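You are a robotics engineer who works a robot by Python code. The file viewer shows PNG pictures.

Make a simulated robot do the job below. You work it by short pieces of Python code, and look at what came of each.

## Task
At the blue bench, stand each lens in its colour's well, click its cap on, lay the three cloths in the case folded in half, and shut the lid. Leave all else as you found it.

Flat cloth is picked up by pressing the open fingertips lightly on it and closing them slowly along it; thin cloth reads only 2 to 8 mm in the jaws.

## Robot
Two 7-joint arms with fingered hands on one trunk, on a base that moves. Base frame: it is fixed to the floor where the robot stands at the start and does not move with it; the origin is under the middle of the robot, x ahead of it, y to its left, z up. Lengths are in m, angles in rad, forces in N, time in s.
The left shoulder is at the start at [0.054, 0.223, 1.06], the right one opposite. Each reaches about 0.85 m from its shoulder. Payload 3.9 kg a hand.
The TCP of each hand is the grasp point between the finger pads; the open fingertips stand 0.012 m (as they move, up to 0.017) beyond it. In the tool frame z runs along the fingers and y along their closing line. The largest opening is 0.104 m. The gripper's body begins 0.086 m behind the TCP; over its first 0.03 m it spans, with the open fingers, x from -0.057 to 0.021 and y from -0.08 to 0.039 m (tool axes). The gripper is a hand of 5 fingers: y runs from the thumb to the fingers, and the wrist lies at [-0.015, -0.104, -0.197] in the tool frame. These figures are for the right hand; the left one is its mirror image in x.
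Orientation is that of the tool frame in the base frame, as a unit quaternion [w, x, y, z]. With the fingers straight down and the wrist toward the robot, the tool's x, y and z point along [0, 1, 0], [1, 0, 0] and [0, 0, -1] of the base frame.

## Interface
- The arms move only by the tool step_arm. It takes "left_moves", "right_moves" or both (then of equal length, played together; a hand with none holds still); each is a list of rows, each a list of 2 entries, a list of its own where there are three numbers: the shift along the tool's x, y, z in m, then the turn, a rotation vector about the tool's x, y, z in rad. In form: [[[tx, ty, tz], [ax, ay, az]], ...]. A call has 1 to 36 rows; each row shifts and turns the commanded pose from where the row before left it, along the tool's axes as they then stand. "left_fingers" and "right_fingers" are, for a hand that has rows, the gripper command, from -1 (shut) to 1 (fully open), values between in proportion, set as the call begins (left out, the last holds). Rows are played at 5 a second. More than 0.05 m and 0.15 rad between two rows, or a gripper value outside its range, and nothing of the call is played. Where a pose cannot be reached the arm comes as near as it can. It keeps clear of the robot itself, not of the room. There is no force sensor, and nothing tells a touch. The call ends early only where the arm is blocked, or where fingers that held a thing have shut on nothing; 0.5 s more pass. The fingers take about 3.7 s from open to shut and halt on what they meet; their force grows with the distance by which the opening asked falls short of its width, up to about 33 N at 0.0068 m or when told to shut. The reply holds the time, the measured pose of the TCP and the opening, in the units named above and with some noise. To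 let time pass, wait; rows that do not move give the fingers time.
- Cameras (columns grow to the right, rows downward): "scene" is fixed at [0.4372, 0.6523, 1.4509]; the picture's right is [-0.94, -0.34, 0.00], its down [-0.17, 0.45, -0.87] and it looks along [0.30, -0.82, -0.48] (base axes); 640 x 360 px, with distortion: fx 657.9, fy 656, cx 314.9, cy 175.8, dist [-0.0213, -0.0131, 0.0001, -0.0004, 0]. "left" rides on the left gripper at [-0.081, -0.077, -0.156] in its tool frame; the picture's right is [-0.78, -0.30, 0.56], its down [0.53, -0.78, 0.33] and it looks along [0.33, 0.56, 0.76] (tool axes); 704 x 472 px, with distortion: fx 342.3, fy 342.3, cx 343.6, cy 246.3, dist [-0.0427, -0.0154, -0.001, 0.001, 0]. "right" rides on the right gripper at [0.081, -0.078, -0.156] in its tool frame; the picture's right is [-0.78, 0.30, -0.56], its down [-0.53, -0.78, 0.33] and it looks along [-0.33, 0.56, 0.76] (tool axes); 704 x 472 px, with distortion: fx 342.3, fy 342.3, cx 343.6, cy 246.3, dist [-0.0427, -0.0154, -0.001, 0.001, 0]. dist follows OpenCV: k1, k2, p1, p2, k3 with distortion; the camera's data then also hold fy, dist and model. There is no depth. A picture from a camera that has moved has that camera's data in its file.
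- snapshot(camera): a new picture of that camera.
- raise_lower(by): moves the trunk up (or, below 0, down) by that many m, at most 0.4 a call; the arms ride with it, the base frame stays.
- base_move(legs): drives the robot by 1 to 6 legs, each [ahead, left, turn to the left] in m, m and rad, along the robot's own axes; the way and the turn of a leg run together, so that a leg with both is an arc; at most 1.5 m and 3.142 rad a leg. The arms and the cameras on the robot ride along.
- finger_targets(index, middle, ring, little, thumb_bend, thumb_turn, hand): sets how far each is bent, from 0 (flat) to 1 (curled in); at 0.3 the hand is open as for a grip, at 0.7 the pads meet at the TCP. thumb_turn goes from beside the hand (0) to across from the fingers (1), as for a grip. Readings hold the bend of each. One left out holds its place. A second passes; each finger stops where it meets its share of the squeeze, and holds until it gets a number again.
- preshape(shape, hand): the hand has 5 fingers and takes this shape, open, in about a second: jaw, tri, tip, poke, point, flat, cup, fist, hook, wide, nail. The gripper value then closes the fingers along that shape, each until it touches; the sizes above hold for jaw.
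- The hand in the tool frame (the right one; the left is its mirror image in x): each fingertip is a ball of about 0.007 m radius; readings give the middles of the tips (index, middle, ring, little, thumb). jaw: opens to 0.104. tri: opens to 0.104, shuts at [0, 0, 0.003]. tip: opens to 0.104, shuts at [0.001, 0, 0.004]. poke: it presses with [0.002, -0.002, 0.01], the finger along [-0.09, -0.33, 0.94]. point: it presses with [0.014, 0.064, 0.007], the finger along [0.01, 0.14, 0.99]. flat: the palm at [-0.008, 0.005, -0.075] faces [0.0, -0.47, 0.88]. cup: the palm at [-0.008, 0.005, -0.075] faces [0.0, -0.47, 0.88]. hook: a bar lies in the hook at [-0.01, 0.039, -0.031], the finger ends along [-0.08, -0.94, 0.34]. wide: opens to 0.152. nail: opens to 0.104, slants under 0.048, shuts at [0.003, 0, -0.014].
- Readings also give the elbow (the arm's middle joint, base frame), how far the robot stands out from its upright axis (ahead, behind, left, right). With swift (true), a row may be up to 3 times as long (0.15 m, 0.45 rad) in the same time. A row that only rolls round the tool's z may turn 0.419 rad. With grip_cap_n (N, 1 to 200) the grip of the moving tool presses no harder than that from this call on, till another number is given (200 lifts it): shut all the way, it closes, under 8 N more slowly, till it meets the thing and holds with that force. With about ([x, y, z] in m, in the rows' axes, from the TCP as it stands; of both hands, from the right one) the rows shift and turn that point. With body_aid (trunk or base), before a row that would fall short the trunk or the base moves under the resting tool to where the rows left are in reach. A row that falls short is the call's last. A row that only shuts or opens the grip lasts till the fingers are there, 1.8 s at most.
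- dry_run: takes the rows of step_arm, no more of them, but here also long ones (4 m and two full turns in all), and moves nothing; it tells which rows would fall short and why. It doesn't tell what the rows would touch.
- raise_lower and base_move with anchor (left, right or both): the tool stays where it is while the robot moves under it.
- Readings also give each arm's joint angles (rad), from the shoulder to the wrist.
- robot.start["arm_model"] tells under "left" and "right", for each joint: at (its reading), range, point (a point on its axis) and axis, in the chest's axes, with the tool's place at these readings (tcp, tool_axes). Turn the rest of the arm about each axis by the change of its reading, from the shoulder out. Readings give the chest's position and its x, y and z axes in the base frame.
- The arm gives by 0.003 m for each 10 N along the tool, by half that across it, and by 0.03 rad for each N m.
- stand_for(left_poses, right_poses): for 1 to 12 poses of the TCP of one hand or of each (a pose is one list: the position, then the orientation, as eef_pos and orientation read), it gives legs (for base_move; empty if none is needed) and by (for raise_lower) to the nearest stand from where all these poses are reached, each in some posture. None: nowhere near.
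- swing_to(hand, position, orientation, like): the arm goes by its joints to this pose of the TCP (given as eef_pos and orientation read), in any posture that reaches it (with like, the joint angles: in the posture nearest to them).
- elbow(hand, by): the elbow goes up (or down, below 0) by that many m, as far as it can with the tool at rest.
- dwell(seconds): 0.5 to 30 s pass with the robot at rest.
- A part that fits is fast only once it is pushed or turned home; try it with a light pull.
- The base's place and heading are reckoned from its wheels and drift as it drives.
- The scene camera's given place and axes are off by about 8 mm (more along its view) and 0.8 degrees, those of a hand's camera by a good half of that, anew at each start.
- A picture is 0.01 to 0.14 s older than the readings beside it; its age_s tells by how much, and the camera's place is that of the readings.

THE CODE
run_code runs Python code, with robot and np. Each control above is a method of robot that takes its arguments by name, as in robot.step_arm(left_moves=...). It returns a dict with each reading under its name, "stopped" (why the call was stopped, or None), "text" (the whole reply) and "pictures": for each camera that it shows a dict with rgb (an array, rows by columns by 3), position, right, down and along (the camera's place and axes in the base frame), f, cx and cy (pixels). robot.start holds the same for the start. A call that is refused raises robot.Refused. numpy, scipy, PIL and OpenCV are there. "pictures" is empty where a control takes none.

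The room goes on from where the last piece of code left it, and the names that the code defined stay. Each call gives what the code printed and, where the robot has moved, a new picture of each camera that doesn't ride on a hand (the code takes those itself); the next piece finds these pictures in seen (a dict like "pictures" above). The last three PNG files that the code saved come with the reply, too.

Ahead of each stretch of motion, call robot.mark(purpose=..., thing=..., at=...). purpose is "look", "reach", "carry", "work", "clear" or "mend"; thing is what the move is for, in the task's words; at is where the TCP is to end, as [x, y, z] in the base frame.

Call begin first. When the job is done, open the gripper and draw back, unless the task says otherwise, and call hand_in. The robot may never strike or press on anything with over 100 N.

Request:
begin()

```text
The code runs in /workdir/runs/start0.
t: 0.0
left_eef_pos: [0.4905, 0.1359, 1.0137]
left_orientation: [-0.001, 0.707, 0.708, -0.001]
left_opening: 0.1037
left_shape: jaw
left_bend: [0.3, 0.3, 0.3, 0.3, 0.3, 0.97]
left_fingertips: [[-0.0063, 0.0577, 0.0032], [0.0102, 0.059, 0.0051], [0.0278, 0.0604, 0.0001], [0.0429, 0.0568, -0.0198], [-0.0002, -0.0589, 0.0018]]
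left_joint angles: [1.909, 0.726, -1.271, 2.014, 1.253, -1.698, 1.218]
left_elbow: [0.306, 0.426, 1.113]
right_eef_pos: [0.4332, -0.2259, 1.0426]
right_orientation: [-0.001, 0.707, 0.707, -0.001]
right_opening: 0.1037
right_shape: jaw
right_bend: [0.3, 0.3, 0.3, 0.3, 0.3, 0.97]
right_fingertips: [[0.0062, 0.0574, 0.0036], [-0.0117, 0.059, 0.0038], [-0.028, 0.0587, 0.0], [-0.0429, 0.0571, -0.019], [0.0, -0.0593, 0.0024]]
right_joint angles: [-0.065, 2.307, 0.621, 2.178, 1.766, -1.016, 1.066]
right_elbow: [0.12, -0.458, 1.28]
trunk travel left (down, up): [-0.183, 0.208]
robot x, y, heading: [0.0026, 0.0029, 0.002]
stands out: [0.57, 0.42, 0.5, 0.54]
chest position: [0.0161, -0.0003, 1.0658]
chest axes: [[0.9879, 0.0001, -0.1554], [0.0, 1.0, 0.0003], [0.1554, -0.0003, 0.9879]]
at 0 s; pictures: scene
```

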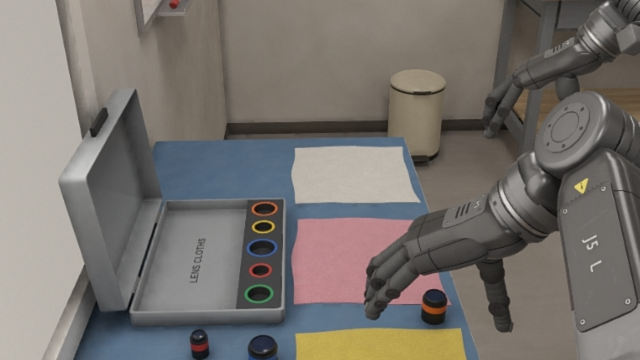

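```python
import numpy as np, cv2
from PIL import Image
print(robot.start.keys())
print(robot.start['text'])
print(robot.start['arm_model'])
P={}
for c in ['scene','left','right']:
    r=robot.snapshot(camera=c)
    p=r['pictures'][c]; P[c]=p
    print(c,{k:v for k,v in p.items() if k!='rgb'})
    Image.fromarray(p['rgb']).resize((p['rgb'].shape[1]*2,p['rgb'].shape[0]*2),Image.LANCZOS).save(c+'.png')
```

```text
dict_keys(['stopped', 'text', 't', 'left_eef_pos', 'left_orientation', 'left_opening', 'left_shape', 'left_bend', 'left_fingertips', 'left_joint angles', 'left_elbow', 'right_eef_pos', 'right_orientation', 'right_opening', 'right_shape', 'right_bend', 'right_fingertips', 'right_joint angles', 'right_elbow', 'trunk travel left (down, up)', 'robot x, y, heading', 'stands out', 'chest position', 'chest axes', 'pictures', 'arm_model'])
t: 0.0
left_eef_pos: [0.4905, 0.1359, 1.0137]
left_orientation: [-0.001, 0.707, 0.708, -0.001]
left_opening: 0.1037
left_shape: jaw
left_bend: [0.3, 0.3, 0.3, 0.3, 0.3, 0.97]
left_fingertips: [[-0.0063, 0.0577, 0.0032], [0.0102, 0.059, 0.0051], [0.0278, 0.0604, 0.0001], [0.0429, 0.0568, -0.0198], [-0.0002, -0.0589, 0.0018]]
left_joint angles: [1.909, 0.726, -1.271, 2.014, 1.253, -1.698, 1.218]
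left_elbow: [0.306, 0.426, 1.113]
right_eef_pos: [0.4332, -0.2259, 1.0426]
right_orientation: [-0.001, 0.707, 0.707, -0.001]
right_opening: 0.1037
right_shape: jaw
right_bend: [0.3, 0.3, 0.3, 0.3, 0.3, 0.97]
right_fingertips: [[0.0062, 0.0574, 0.0036], [-0.0117, 0.059, 0.0038], [-0.028, 0.0587, 0.0], [-0.0429, 0.0571, -0.019], [0.0, -0.0593, 0.0024]]
right_joint angles: [-0.065, 2.307, 0.621, 2.178, 1.766, -1.016, 1.066]
right_elbow: [0.12, -0.458, 1.28]
trunk travel left (down, up): [-0.183, 0.208]
robot x, y, heading: [0.0026, 0.0029, 0.002]
stands out: [0.57, 0.42, 0.5, 0.54]
chest position: [0.0161, -0.0003, 1.0658]
chest axes: [[0.9879, 0.0001, -0.1554], [0.0, 1.0, 0.0003], [0.1554, -0.0003, 0.9879]]
{'left': {'at': [1.90904, 0.72658, -1.2713, 2.01446, 1.25402, -1.69838, 1.21754], 'range': [[-1.15192, 2.96706], [-0.40143, 2.56563], [-2.56563, 2.56563], [0.03491, 2.51327], [-2.86234, 2.86234], [-2.00713, 2.00713], [-3.00197, 3.00197]], 'point': [[0.0386, 0.1539, 0.0004], [0.0386, 0.2234, 0.0004], [0.1078, 0.2887, 0.0248], [0.2795, 0.4268, 0.0917], [0.3109, 0.3426, 0.1328], [0.3416, 0.1514, 0.2019], [0.3811, 0.1514, 0.1636]], 'axis': [[0.0, -1.0, 0.0003], [-0.333, 0.0003, 0.9429], [-0.7048, -0.6644, -0.2487], [0.503, -0.2209, -0.8356], [-0.1492, 0.9301, -0.3357], [-0.6522, -0.3477, -0.6735], [-0.7181, -0.0009, 0.6959]], 'slides': [False, False, False, False, False, False, False], 'tcp': [0.4754, 0.1365, 0.0232], 'tool_axes': [[-0.0019, 1.0, -0.0008], [0.988, 0.002, 0.1547], [0.1547, -0.0004, -0.988]]}, 'right': {'at': [-0.06405, 2.30767, 0.62134, 2.178, 1.76627, -1.01561, 1.06605], 'range': [[-1.15192, 2.96706], [-0.40143, 2.56563], [-2.56563, 2.56563], [0.03491, 2.51327], [-2.86234, 2.86234], [-2.00713, 2.00713], [-3.00197, 3.00197]], 'point': [[0.0386, -0.1532, 0.0005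], [0.0386, -0.2227, 0.0005], [0.0427, -0.2955, 0.0665], [0.0691, -0.4575, 0.2279], [0.1437, -0.3932, 0.2363], [0.2804, -0.2402, 0.2216], [0.3199, -0.2402, 0.1834]], 'axis': [[0.0, -1.0, 0.0003], [-0.998, 0.0001, 0.0628], [0.0421, -0.7404, 0.6708], [-0.5431, 0.5466, 0.6374], [0.6646, 0.7438, -0.0714], [0.6089, -0.4836, 0.6288], [0.7184, 0.0, -0.6956]], 'slides': [False, False, False, False, False, False, False], 'tcp': [0.4142, -0.2252, 0.043], 'tool_axes': [[0.0001, 1.0, 0.0001], [0.9879, -0.0001, 0.1551], [0.1551, 0.0001, -0.9879]]}}
scene {'position': array([0.4372, 0.6523, 1.4509]), 'right': array([-0.939, -0.344,  0.   ]), 'down': array([-0.1667,  0.4549, -0.8748]), 'along': array([ 0.3009, -0.8214, -0.4845]), 'f': 657.9, 'cx': 314.9, 'cy': 175.8, 'fy': 656.0, 'dist': array([-0.0213, -0.0131,  0.0001, -0.0004,  0.    ]), 'model': 'radial', 'age_s': 0.052}
left {'position': array([0.4147, 0.0528, 1.1686]), 'right': array([-0.2951, -0.7773, -0.5556]), 'down': array([-0.7791,  0.5324, -0.3311]), 'along': array([ 0.5532,  0.3351, -0.7627]), 'f': 342.3, 'cx': 343.6, 'cy': 246.3, 'fy': 342.3, 'dist': array([-0.0427, -0.0154, -0.001 ,  0.001 ,  0.    ]), 'model': 'radial', 'age_s': 0.037}
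right {'position': array([ 0.3558, -0.1452,  1.1985]), 'right': array([ 0.2975, -0.7757,  0.5565]), 'down': array([-0.7772, -0.5354, -0.3308]), 'along': array([ 0.5546, -0.334 , -0.7621]), 'f': 342.3, 'cx': 343.6, 'cy': 246.3, 'fy': 342.3, 'dist': array([-0.0427, -0.0154, -0.001 ,  0.001 ,  0.    ]), 'model': 'radial', 'age_s': 0.036}
at 0 s; pictures: scene.png, left.png, right.png
```

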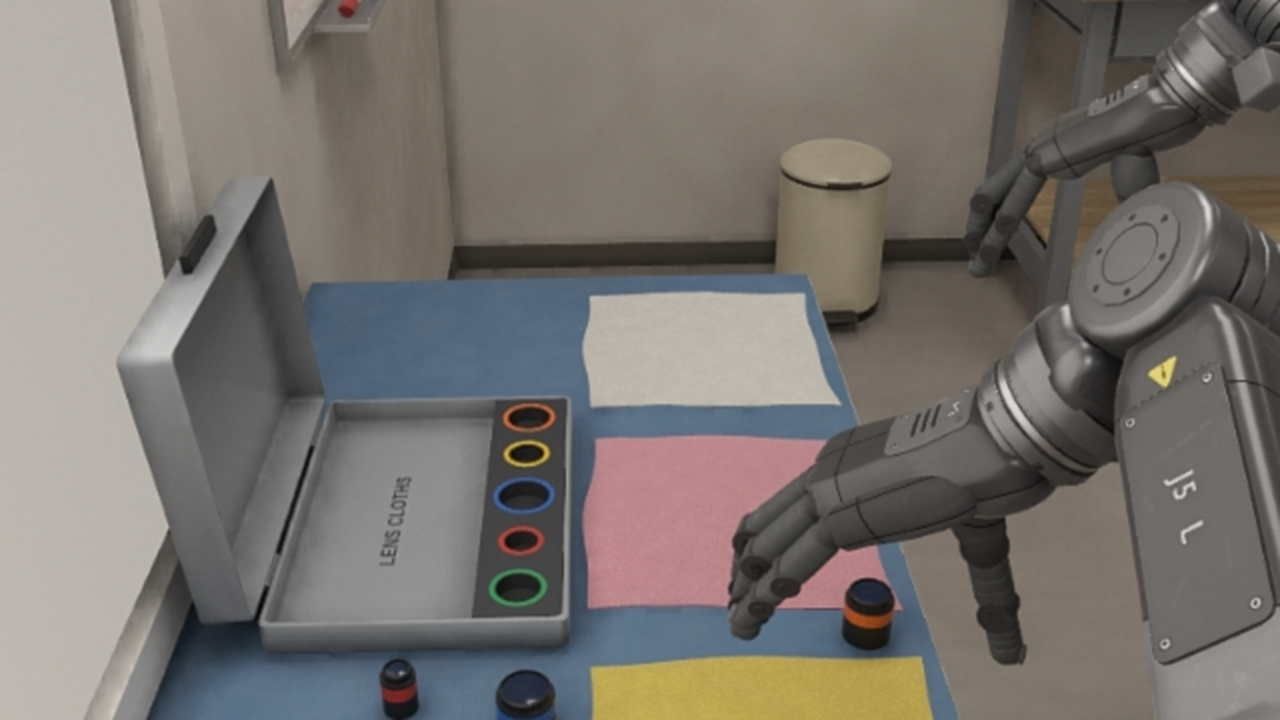

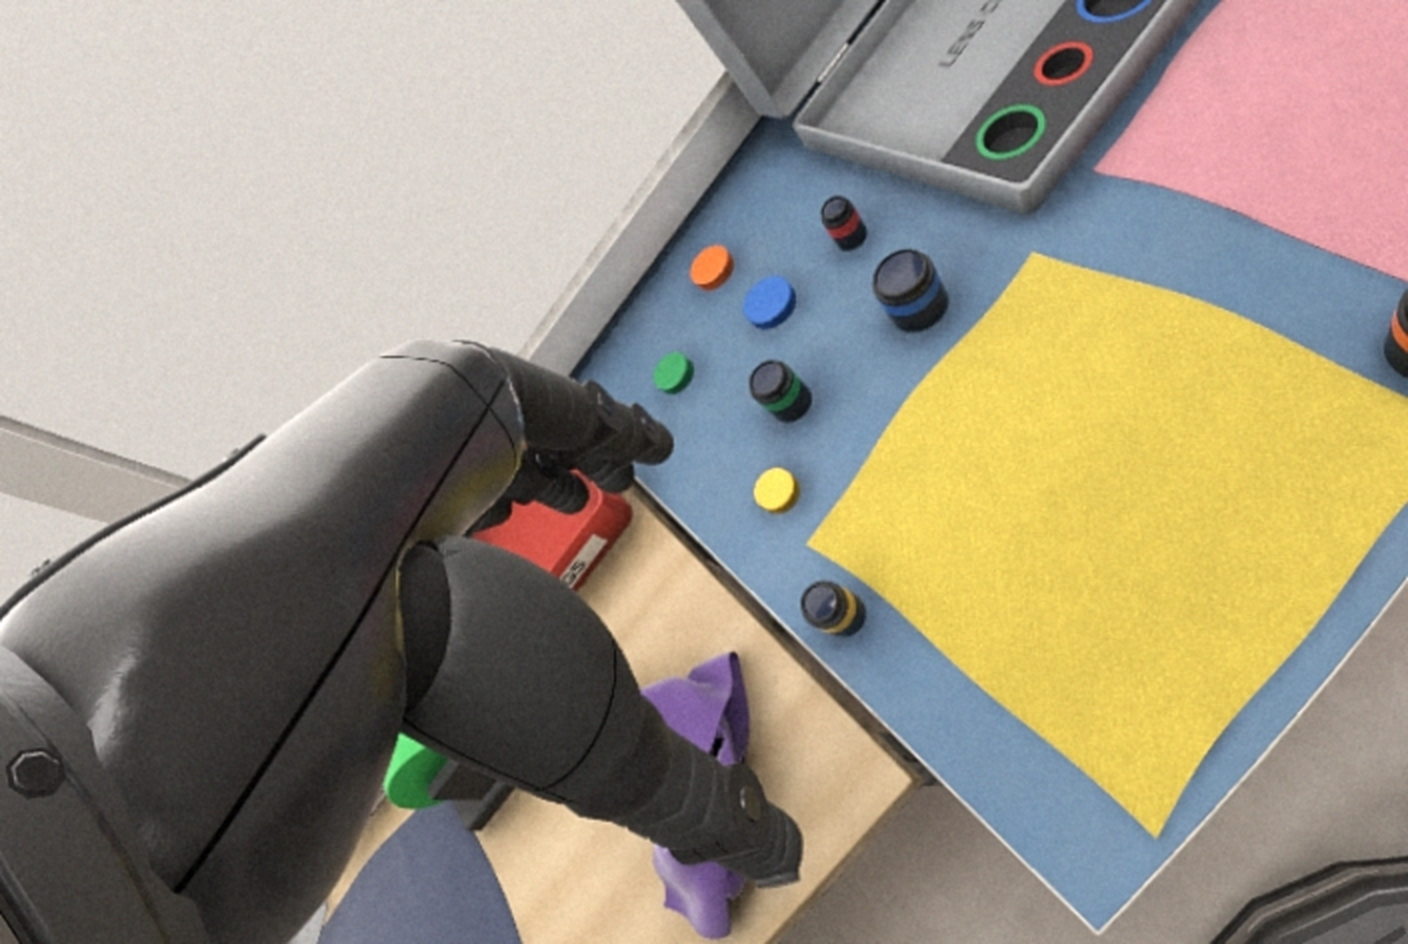

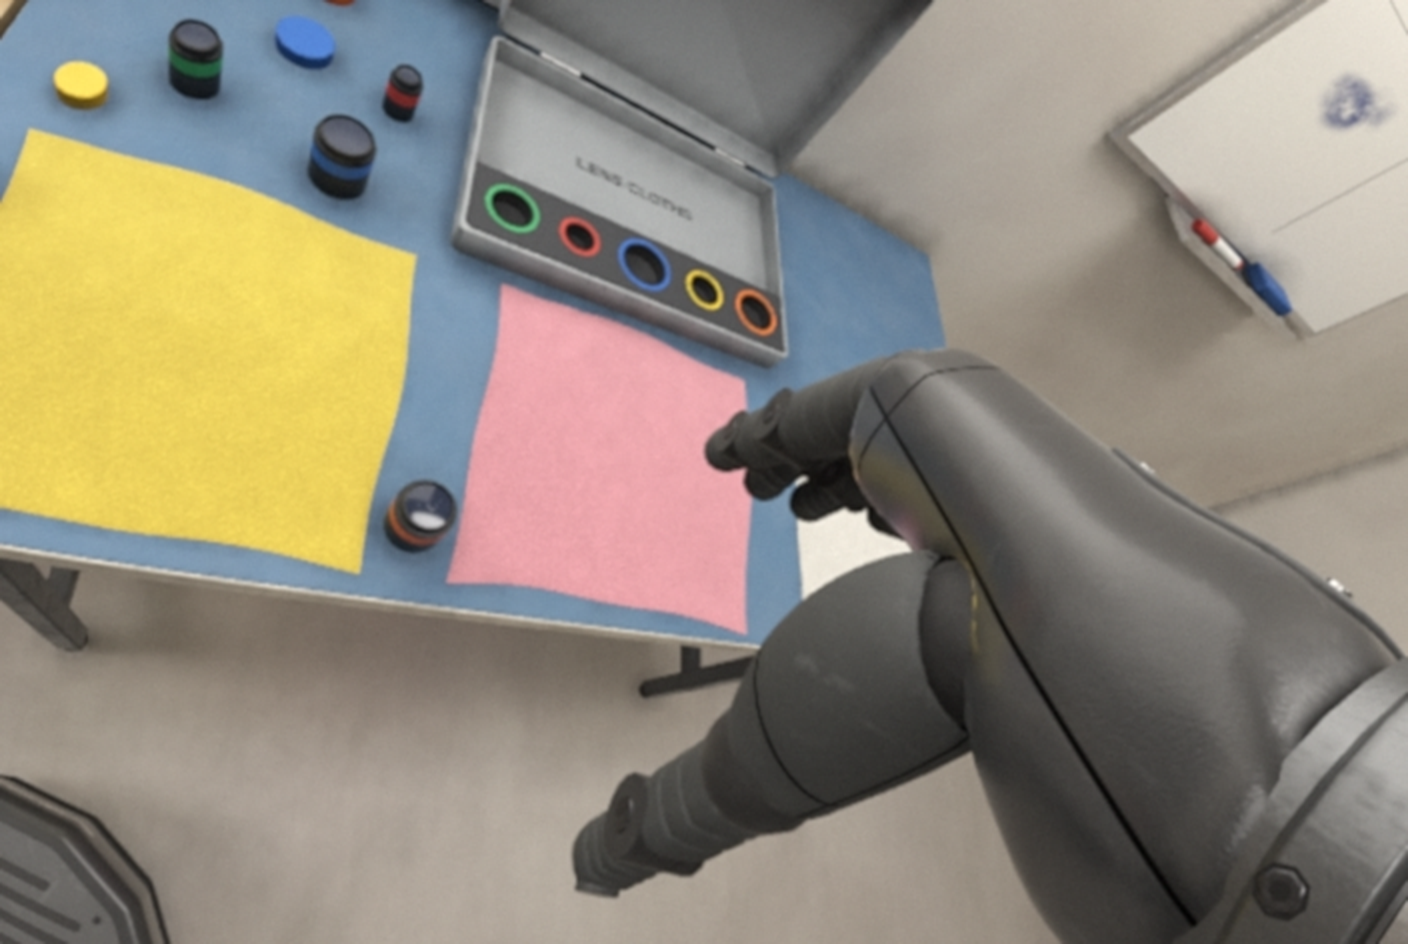

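```python
from scipy.spatial.transform import Rotation as Rot
from scipy.optimize import least_squares
def Kof(p): return np.array([[p['f'],0,p['cx']],[0,p.get('fy',p['f']),p['cy']],[0,0,1.]])
def Rof(p):
    M=np.array([p['right'],p['down'],p['along']]).T
    U,S,Vt=np.linalg.svd(M); return U@Vt
def ray(p,uv):
    n=cv2.undistortPoints(np.array([[uv]],float),Kof(p),np.array(p['dist'],float))[0,0]
    d=Rof(p)@np.array([n[0],n[1],1.]); return np.array(p['position']),d/np.linalg.norm(d)
def onz(p,uv,z):
    o,d=ray(p,uv); return o+d*(z-o[2])/d[2]
def proj(p,X):
    X=np.atleast_2d(np.array(X,float)); Xc=(X-np.array(p['position']))@Rof(p)
    uv,_=cv2.projectPoints(Xc,np.zeros(3),np.zeros(3),Kof(p),np.array(p['dist'],float)); return uv[:,0,:]
def tri(obs):
    A=np.zeros((3,3));b=np.zeros(3)
    for p,uv in obs:
        o,d=ray(p,uv);M=np.eye(3)-np.outer(d,d);A+=M;b+=M@o
    X=np.linalg.solve(A,b)
    return X,[np.round(proj(p,X)[0]-np.array(uv),1) for p,uv in obs]
def crop(p,x0,y0,x1,y1,s,name,grid=20,pts=None):
    im=cv2.resize(p['rgb'][y0:y1,x0:x1],None,fx=s,fy=s,interpolation=cv2.INTER_CUBIC).copy()
    if grid:
        for x in range((x0//grid+1)*grid,x1,grid):
            X=int((x-x0+.5)*s); cv2.line(im,(X,0),(X,8),(255,255,0),1); cv2.putText(im,str(x),(X-12,20),0,0.4,(255,0,255),1)
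        for y in range((y0//grid+1)*grid,y1,grid):
            Y=int((y-y0+.5)*s); cv2.line(im,(0,Y),(8,Y),(255,255,0),1); cv2.putText(im,str(y),(10,Y+4),0,0.4,(255,0,255),1)
    if pts is not None:
        for u,v in pts:
            if np.isfinite(u) and abs(u)<5000 and abs(v)<5000: cv2.circle(im,(int(round((u-x0+.5)*s-.5)),int(round((v-y0+.5)*s-.5))),1,(0,255,255),-1)
    Image.fromarray(im).save(name)
crop(P['left'],280,0,620,330,4,'a.png')
crop(P['right'],0,0,420,300,3,'b.png')
crop(P['scene'],100,130,480,360,4,'c.png')
```

```text
at 0 s; pictures: a.png, b.png, c.png
```

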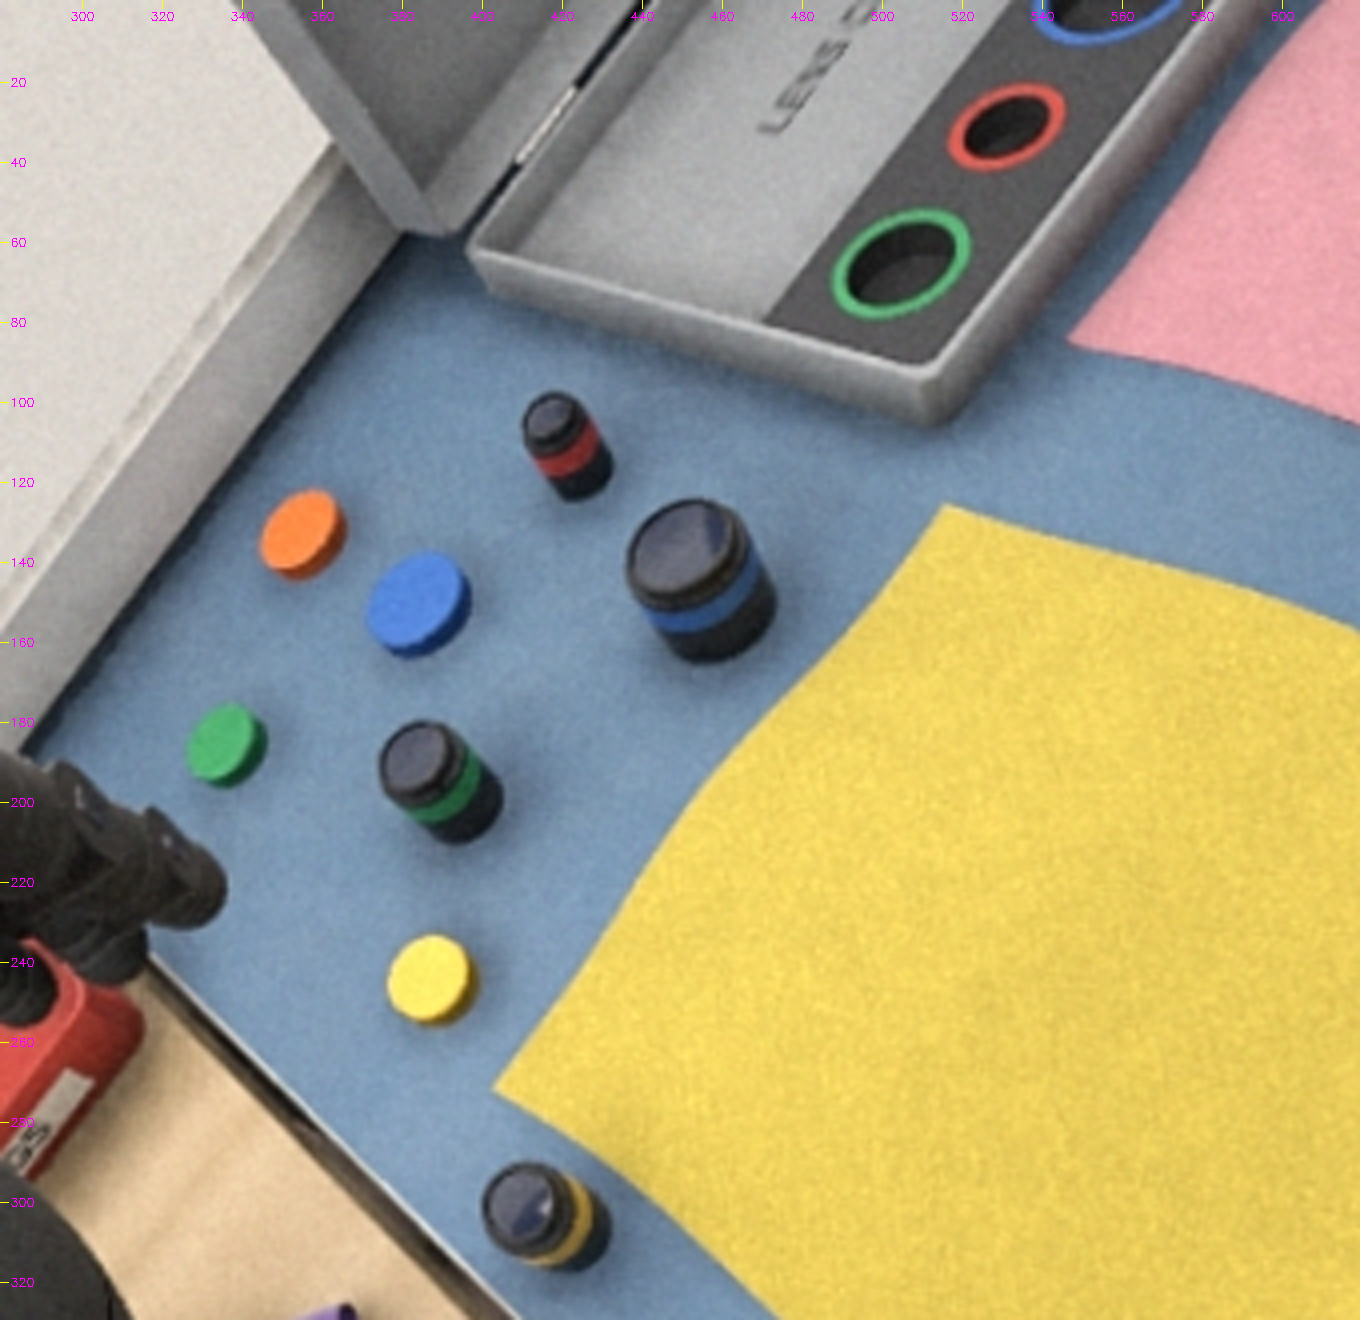

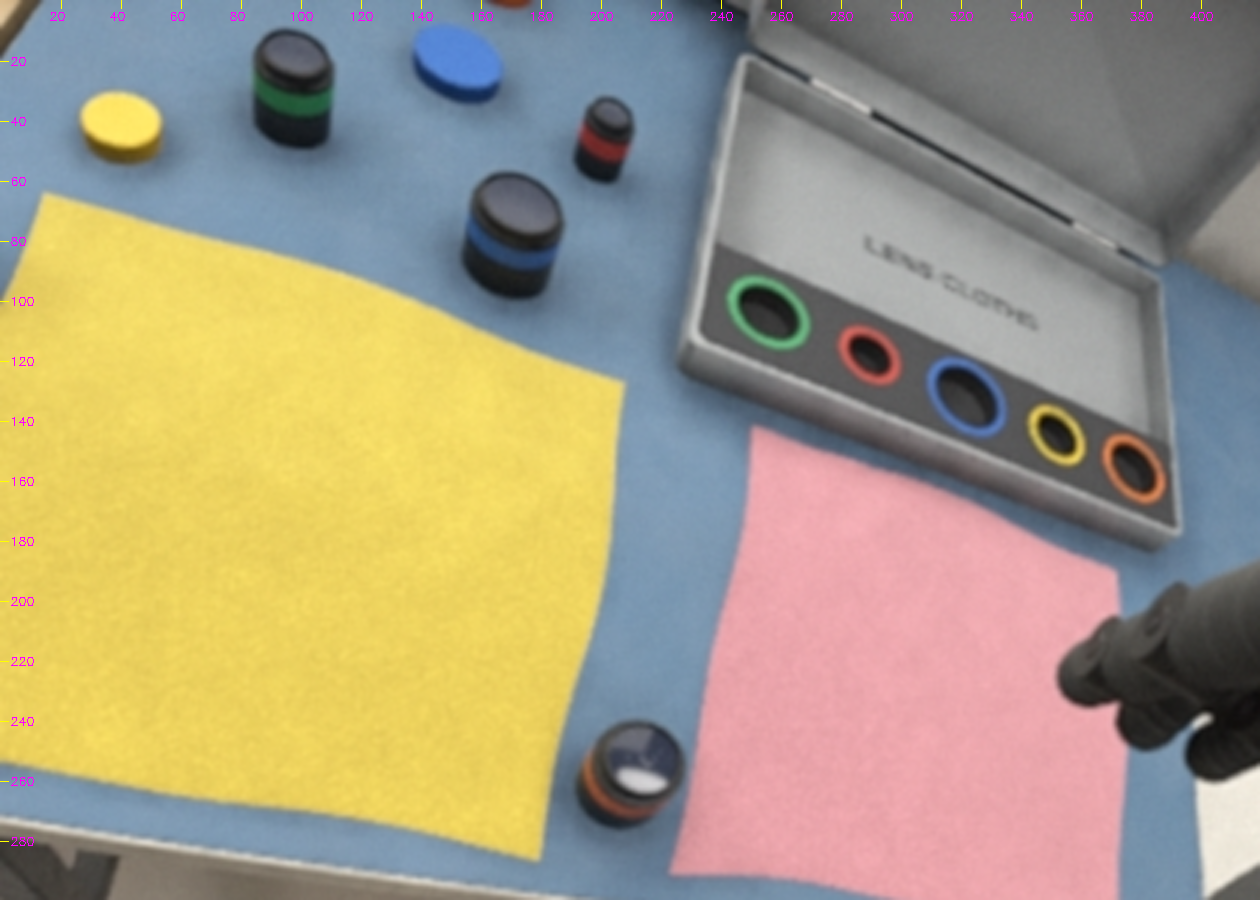

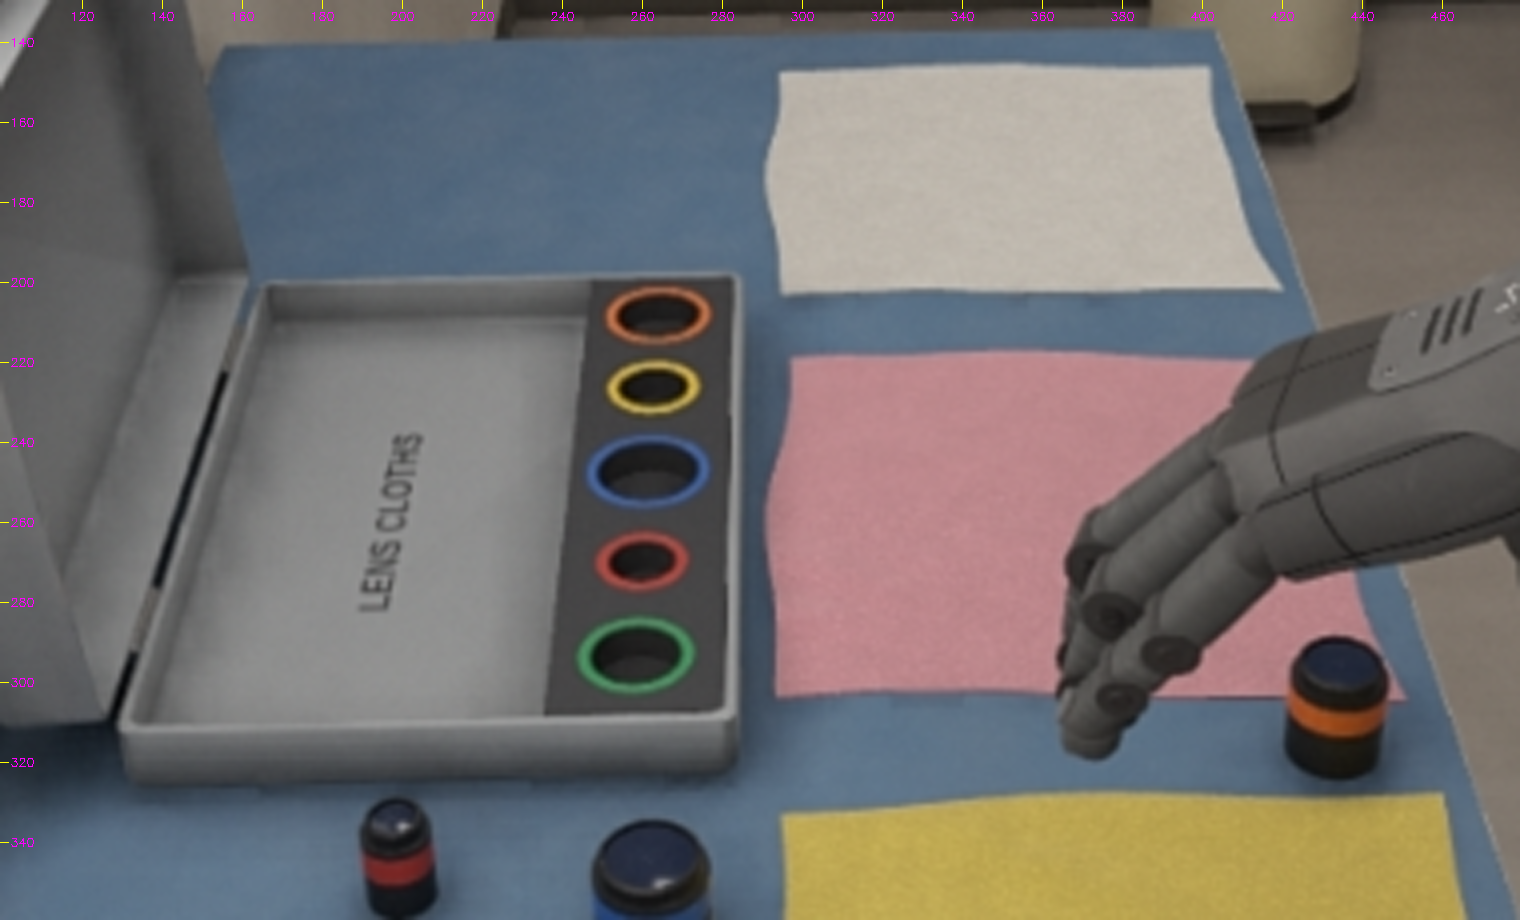

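```python
def cp(x0,y0,s): return lambda X,Y:(x0+(X+.5)/s-.5,y0+(Y+.5)/s-.5)
L=cp(280,0,4);Rr=cp(0,0,3);S=cp(100,130,4)
pl,pr,ps=P['left'],P['right'],P['scene']
pts={
'well_g':[(pl,L(901,264)),(pr,Rr(768,312)),(ps,S(636,655))],
'well_r':[(pl,L(1006,127)),(pr,Rr(869,354)),(ps,S(642,561))],
'well_b':[(pr,Rr(966,396)),(ps,S(648,471))],
'well_y':[(pr,Rr(1056,435)),(ps,S(653,387))],
'well_o':[(pr,Rr(1133,467)),(ps,S(658,315))],
'lens_r':[(pl,L(552,417)),(pr,Rr(610,113)),(ps,S(396,817))],
'lens_b':[(pl,L(685,546)),(pr,Rr(518,203)),(ps,S(652,856))],
'lens_g':[(pl,L(417,760)),(pr,Rr(294,53))],
'lens_o':[(pr,Rr(643,758)),(ps,S(1337,663))],
'cap_b':[(pl,L(417,600)),(pr,Rr(458,58))],
'cap_y':[(pl,L(430,978)),(pr,Rr(121,120))],
'ycloth_FR':[(pl,L(945,504)),(pr,Rr(625,382)),(ps,S(782,815))],
'ycloth_FL':[(pl,L(493,1087)),(pr,Rr(44,192))],
'ycloth_NR':[(pr,Rr(541,861)),(ps,S(1443,794))],
'pcloth_FL':[(pl,L(1067,342)),(pr,Rr(752,425)),(ps,S(776,696))],
'pcloth_FR':[(pr,Rr(1117,571)),(ps,S(791,357))],
'pcloth_NL':[(pr,Rr(670,874)),(ps,S(1406,699))],
'case_NL':[(pl,L(930,374)),(pr,Rr(688,340)),(ps,S(733,717))],
'case_FL':[(pl,L(472,248)),(pr,Rr(745,56)),(ps,S(124,729))],
'case_NR':[(pr,Rr(1179,532)),(ps,S(739,276))],
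'case_FR':[(pr,Rr(1160,272)),(ps,S(264,285))],
}
for k,o in pts.items():
    X,e=tri(o); print(k,np.round(X,4),e)
```

```text
well_g [ 0.8042 -0.0966  0.7729] [array([-3. ,  0.3]), array([2.2, 0.5]), array([2. , 1.4])]
well_r [ 0.8268 -0.1526  0.7738] [array([-3. ,  0.1]), array([2. , 0.4]), array([1.9, 1.5])]
well_b [ 0.8519 -0.2106  0.775 ] [array([ 1.4, -1.1]), array([0.8, 1.6])]
well_y [ 0.8772 -0.2725  0.7751] [array([ 1.5, -1. ]), array([0.8, 1.7])]
well_o [ 0.9004 -0.3301  0.7761] [array([ 1.3, -0.9]), array([0.6, 1.5])]
lens_r [0.8441 0.0265 0.7798] [array([-3.1,  0.4]), array([2.8, 0.9]), array([2.3, 1.7])]
lens_b [0.7449 0.0184 0.7868] [array([-3.4,  0.6]), array([3. , 0.9]), array([2.4, 1.2])]
lens_g [0.7275 0.1278 0.7954] [array([-0.1, -0.2]), array([-0.1,  0.1])]
lens_o [ 0.5369 -0.1658  0.7909] [array([ 2. , -1.9]), array([1.7, 1.3])]
cap_b [0.8206 0.1037 0.765 ] [array([0. , 0.1]), array([ 0.1, -0.1])]
cap_y [0.6683 0.1665 0.7629] [array([0.1, 0.2]), array([ 0.2, -0.2])]
ycloth_FR [ 0.728  -0.0604  0.7444] [array([-2.5,  0.3]), array([1.8, 0.4]), array([1.7, 0.8])]
ycloth_FL [0.6227 0.1652 0.754 ] [array([0.2, 0.5]), array([ 0.5, -0.4])]
ycloth_NR [ 0.4907 -0.1549  0.7487] [array([ 0.9, -1. ]), array([0.9, 0.6])]
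pcloth_FL [ 0.7549 -0.1231  0.7456] [array([-2.9,  0.1]), array([1.9, 0.3]), array([1.9, 1.1])]
pcloth_FR [ 0.8428 -0.359   0.7472] [array([ 1.4, -0.9]), array([0.7, 1.5])]
pcloth_NL [ 0.5131 -0.2034  0.7507] [array([ 1.3, -1.4]), array([1.3, 0.9])]
case_NL [ 0.7533 -0.0758  0.7732] [array([-3.1,  1.5]), array([3., 0.]), array([2.2, 1. ])]
case_FL [0.9753 0.0088 0.7686] [array([-2.7,  0.3]), array([2.1, 1.2]), array([1.8, 1.4])]
case_NR [ 0.8783 -0.3785  0.776 ] [array([ 1.1, -0.7]), array([0.5, 1.2])]
case_FR [ 1.0963 -0.29    0.7779] [array([ 0.2, -0.1]), array([0.1, 0.3])]
at 0 s; pictures: none, as the robot has not moved
```

```python
def ortho(p,z,org,th,ur,vr,res=0.001):
    # bench coords: a = away, b = left ; image up = away, left = left
    A=np.arange(ur[1],ur[0],-res);B=np.arange(vr[1],vr[0],-res)
    BB,AA=np.meshgrid(B,A)
    X=np.stack([org[0]+AA*np.cos(th)-BB*np.sin(th),org[1]+AA*np.sin(th)+BB*np.cos(th),np.full_like(AA,z)],-1).reshape(-1,3)
    Xc=(X-np.array(p['position']))@Rof(p)
    x=Xc[:,0]/Xc[:,2];y=Xc[:,1]/Xc[:,2];r2=x*x+y*y;k1,k2,p1,p2,k3=p['dist']
    f=1+k1*r2+k2*r2*r2
    u=p['f']*(x*f+2*p1*x*y+p2*(r2+2*x*x))+p['cx'];v=p['fy']*(y*f+p1*(r2+2*y*y)+2*p2*x*y)+p['cy']
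    bad=(Xc[:,2]<0.01)|(r2>2.2);u[bad]=-10
    im=cv2.remap(p['rgb'],u.reshape(AA.shape).astype('f4'),v.reshape(AA.shape).astype('f4'),cv2.INTER_CUBIC)
    return im,A,B
def grid(im,A,B,step=0.1):
    im=im.copy()
    for a in np.arange(np.ceil(A[-1]/step)*step,A[0],step):
        i=int(np.argmin(abs(A-a)));im[i,::3]=(0,255,255);cv2.putText(im,'%.2f'%a,(2,i-2),0,0.4,(255,0,255),1)
    for b in np.arange(np.ceil(B[-1]/step)*step,B[0],step):
        j=int(np.argmin(abs(B-b)));im[::3,j]=(0,255,255);cv2.putText(im,'%.2f'%b,(j+2,12),0,0.4,(255,0,255),1)
    return im
th=np.radians(21.5)
for c in P:
    im,A,B=ortho(P[c],0.75,(0,0),th,(0.2,1.1),(-1.1,0.3))
    Image.fromarray(grid(im,A,B)).save('o_'+c+'.png')
for uv in [(608,470),(630,440),(660,432),(700,428)]: print('base L',onz(pl,uv,0.3),onz(pl,uv,0.15))
for uv in [(5,388),(45,410),(75,440),(85,470)]: print('base R',onz(pr,uv,0.3),onz(pr,uv,0.15))
for uv in [(322,346),(375,333),(346,330),(40,322)]: print('feet',onz(pr,uv,0.02))
```

```text
base L [0.27058493 0.09130433 0.3       ] [0.24569746 0.0979537  0.15      ]
base L [0.30315427 0.02957018 0.3       ] [0.28389125 0.02555858 0.15      ]
base L [ 0.29520486 -0.02345499  0.3       ] [ 0.27456904 -0.03662359  0.15      ]
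base L [ 0.27060752 -0.08773179  0.3       ] [ 0.24572395 -0.11200046  0.15      ]
base R [0.28113107 0.01315281 0.3       ] [0.26866547 0.039589   0.15      ]
base R [ 0.27722237 -0.07127525  0.3       ] [ 0.26410424 -0.05893389  0.15      ]
base R [ 0.25031131 -0.1490432   0.3       ] [ 0.23270051 -0.14968481  0.15      ]
base R [ 0.20849616 -0.19397629  0.3       ] [ 0.18390454 -0.20211925  0.15      ]
feet [ 0.76195552 -0.72702738  0.02      ]
feet [ 0.92552872 -0.94790464  0.02      ]
feet [ 0.86963404 -0.80619917  0.02      ]
feet [0.43519889 0.08789854 0.02      ]
at 0 s; pictures: o_scene.png, o_left.png, o_right.png
```

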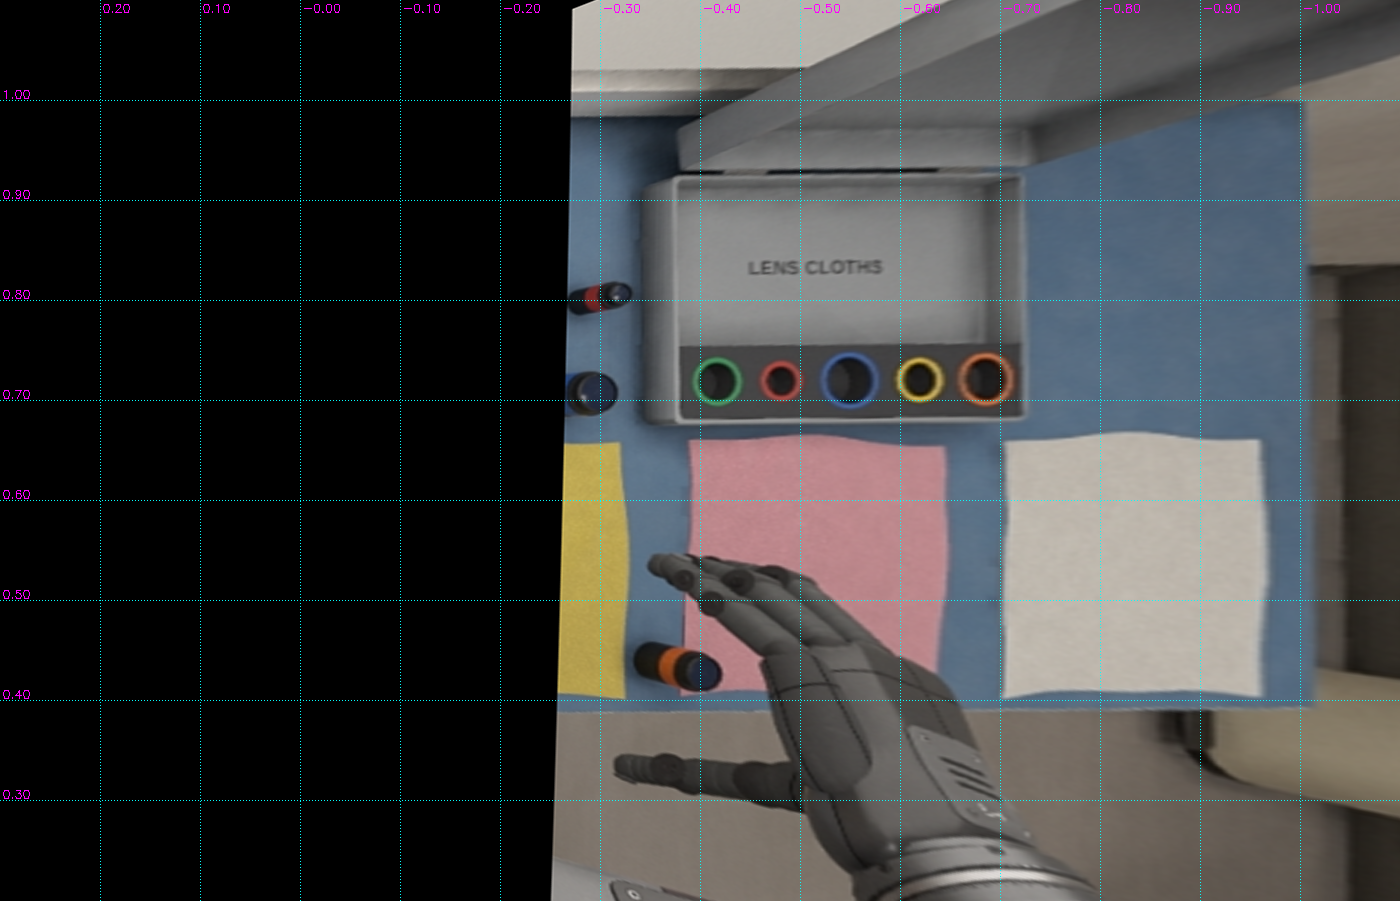

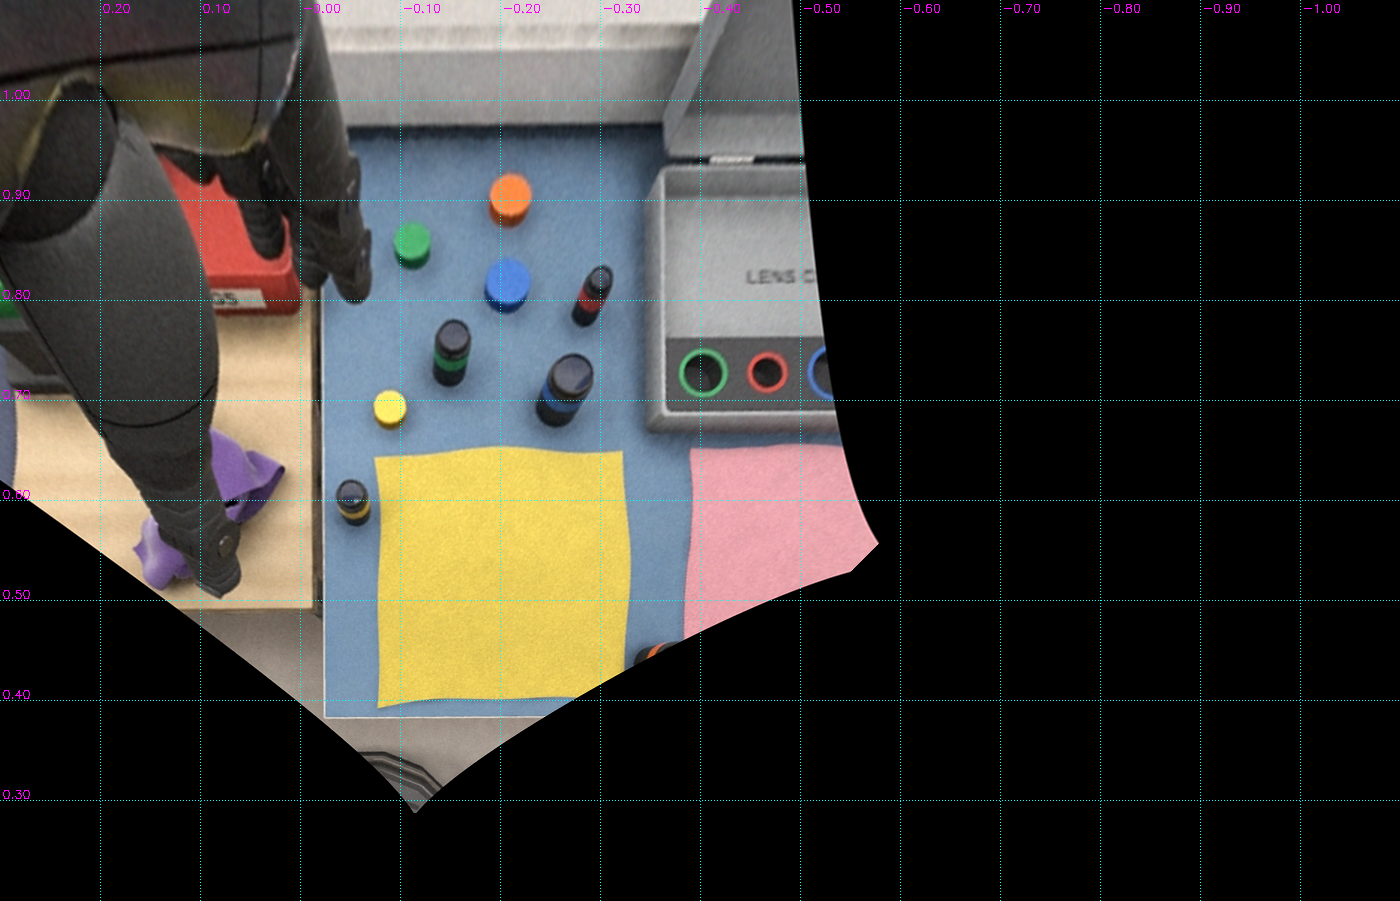

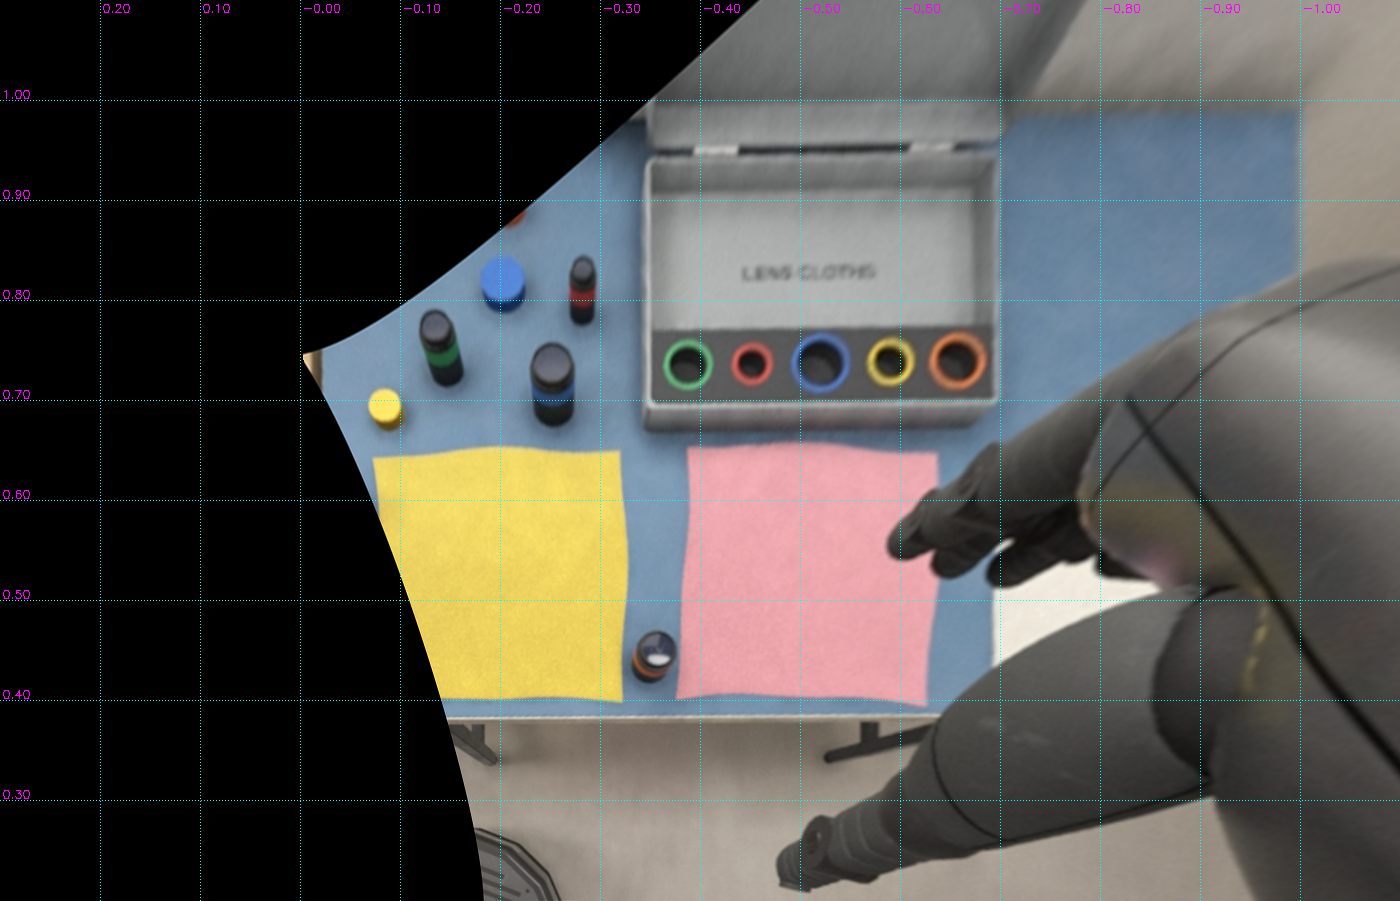

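```python
TH=np.radians(21.5)
RB=Rot.from_euler('z',TH).as_matrix()
def W(a,b,z): return RB@np.array([a,b,z])
def Bn(X): return RB.T@np.array(X)
R0=np.array([[0,1,0],[1,0,0],[0,0,-1.]]).T
def ori(yaw=0,pitch=0,roll=0):
    # yaw about vertical (deg, from bench normal); pitch>0: fingers point away; roll>0: fingers point to the left
    return RB@Rot.from_euler('z',yaw,degrees=True).as_matrix()@Rot.from_euler('y',-pitch,degrees=True).as_matrix()@Rot.from_euler('x',roll,degrees=True).as_matrix()@R0
def quat(R):
    q=Rot.from_matrix(R).as_quat(); return [float(q[3]),float(q[0]),float(q[1]),float(q[2])]
def Rq(q): return Rot.from_quat([q[1],q[2],q[3],q[0]]).as_matrix()
def pose(a,b,z,*o): return [float(x) for x in W(a,b,z)]+quat(ori(*o))
def sf(l=None,r=None):
    kw={}
    if l: kw['left_poses']=l
    if r: kw['right_poses']=r
    try:
        x=robot.stand_for(**kw); print(x['text'])
    except robot.Refused as e: print('REF',e)
sf([pose(.887,-.21,.76,0),pose(.712,-.637,.80,-30),pose(.59,-.055,.78,0),pose(.845,-.113,.76,0)])
sf([pose(.89,-.40,.88,0),pose(.77,-.40,.77,0),pose(.525,-.40,.76,0)],[pose(.89,-.62,.88,0),pose(.77,-.62,.77,0),pose(.525,-.62,.76,0)])
for a in [0.95,1.0,1.05,1.1,1.2]:
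    sf([pose(a,-.40,.88,0)],[pose(a,-.62,.88,0)])
```

```text
legs: [[0.3, -0.3, 0.0]]
by: 0.0
legs: [[0.45, -0.225, 0.0]]
by: 0.1
legs: [[0.525, -0.225, 0.0]]
by: 0.1
legs: [[0.525, -0.225, 0.0], [0.0, 0.0, 0.262]]
by: 0.1
legs: [[0.6, -0.375, 0.0], [0.0, 0.0, 0.524]]
by: 0.1
legs: [[0.6, -0.375, 0.0], [0.0, 0.0, 0.524]]
by: 0.1
legs: None
by: None
at 0 s; pictures: scene
```

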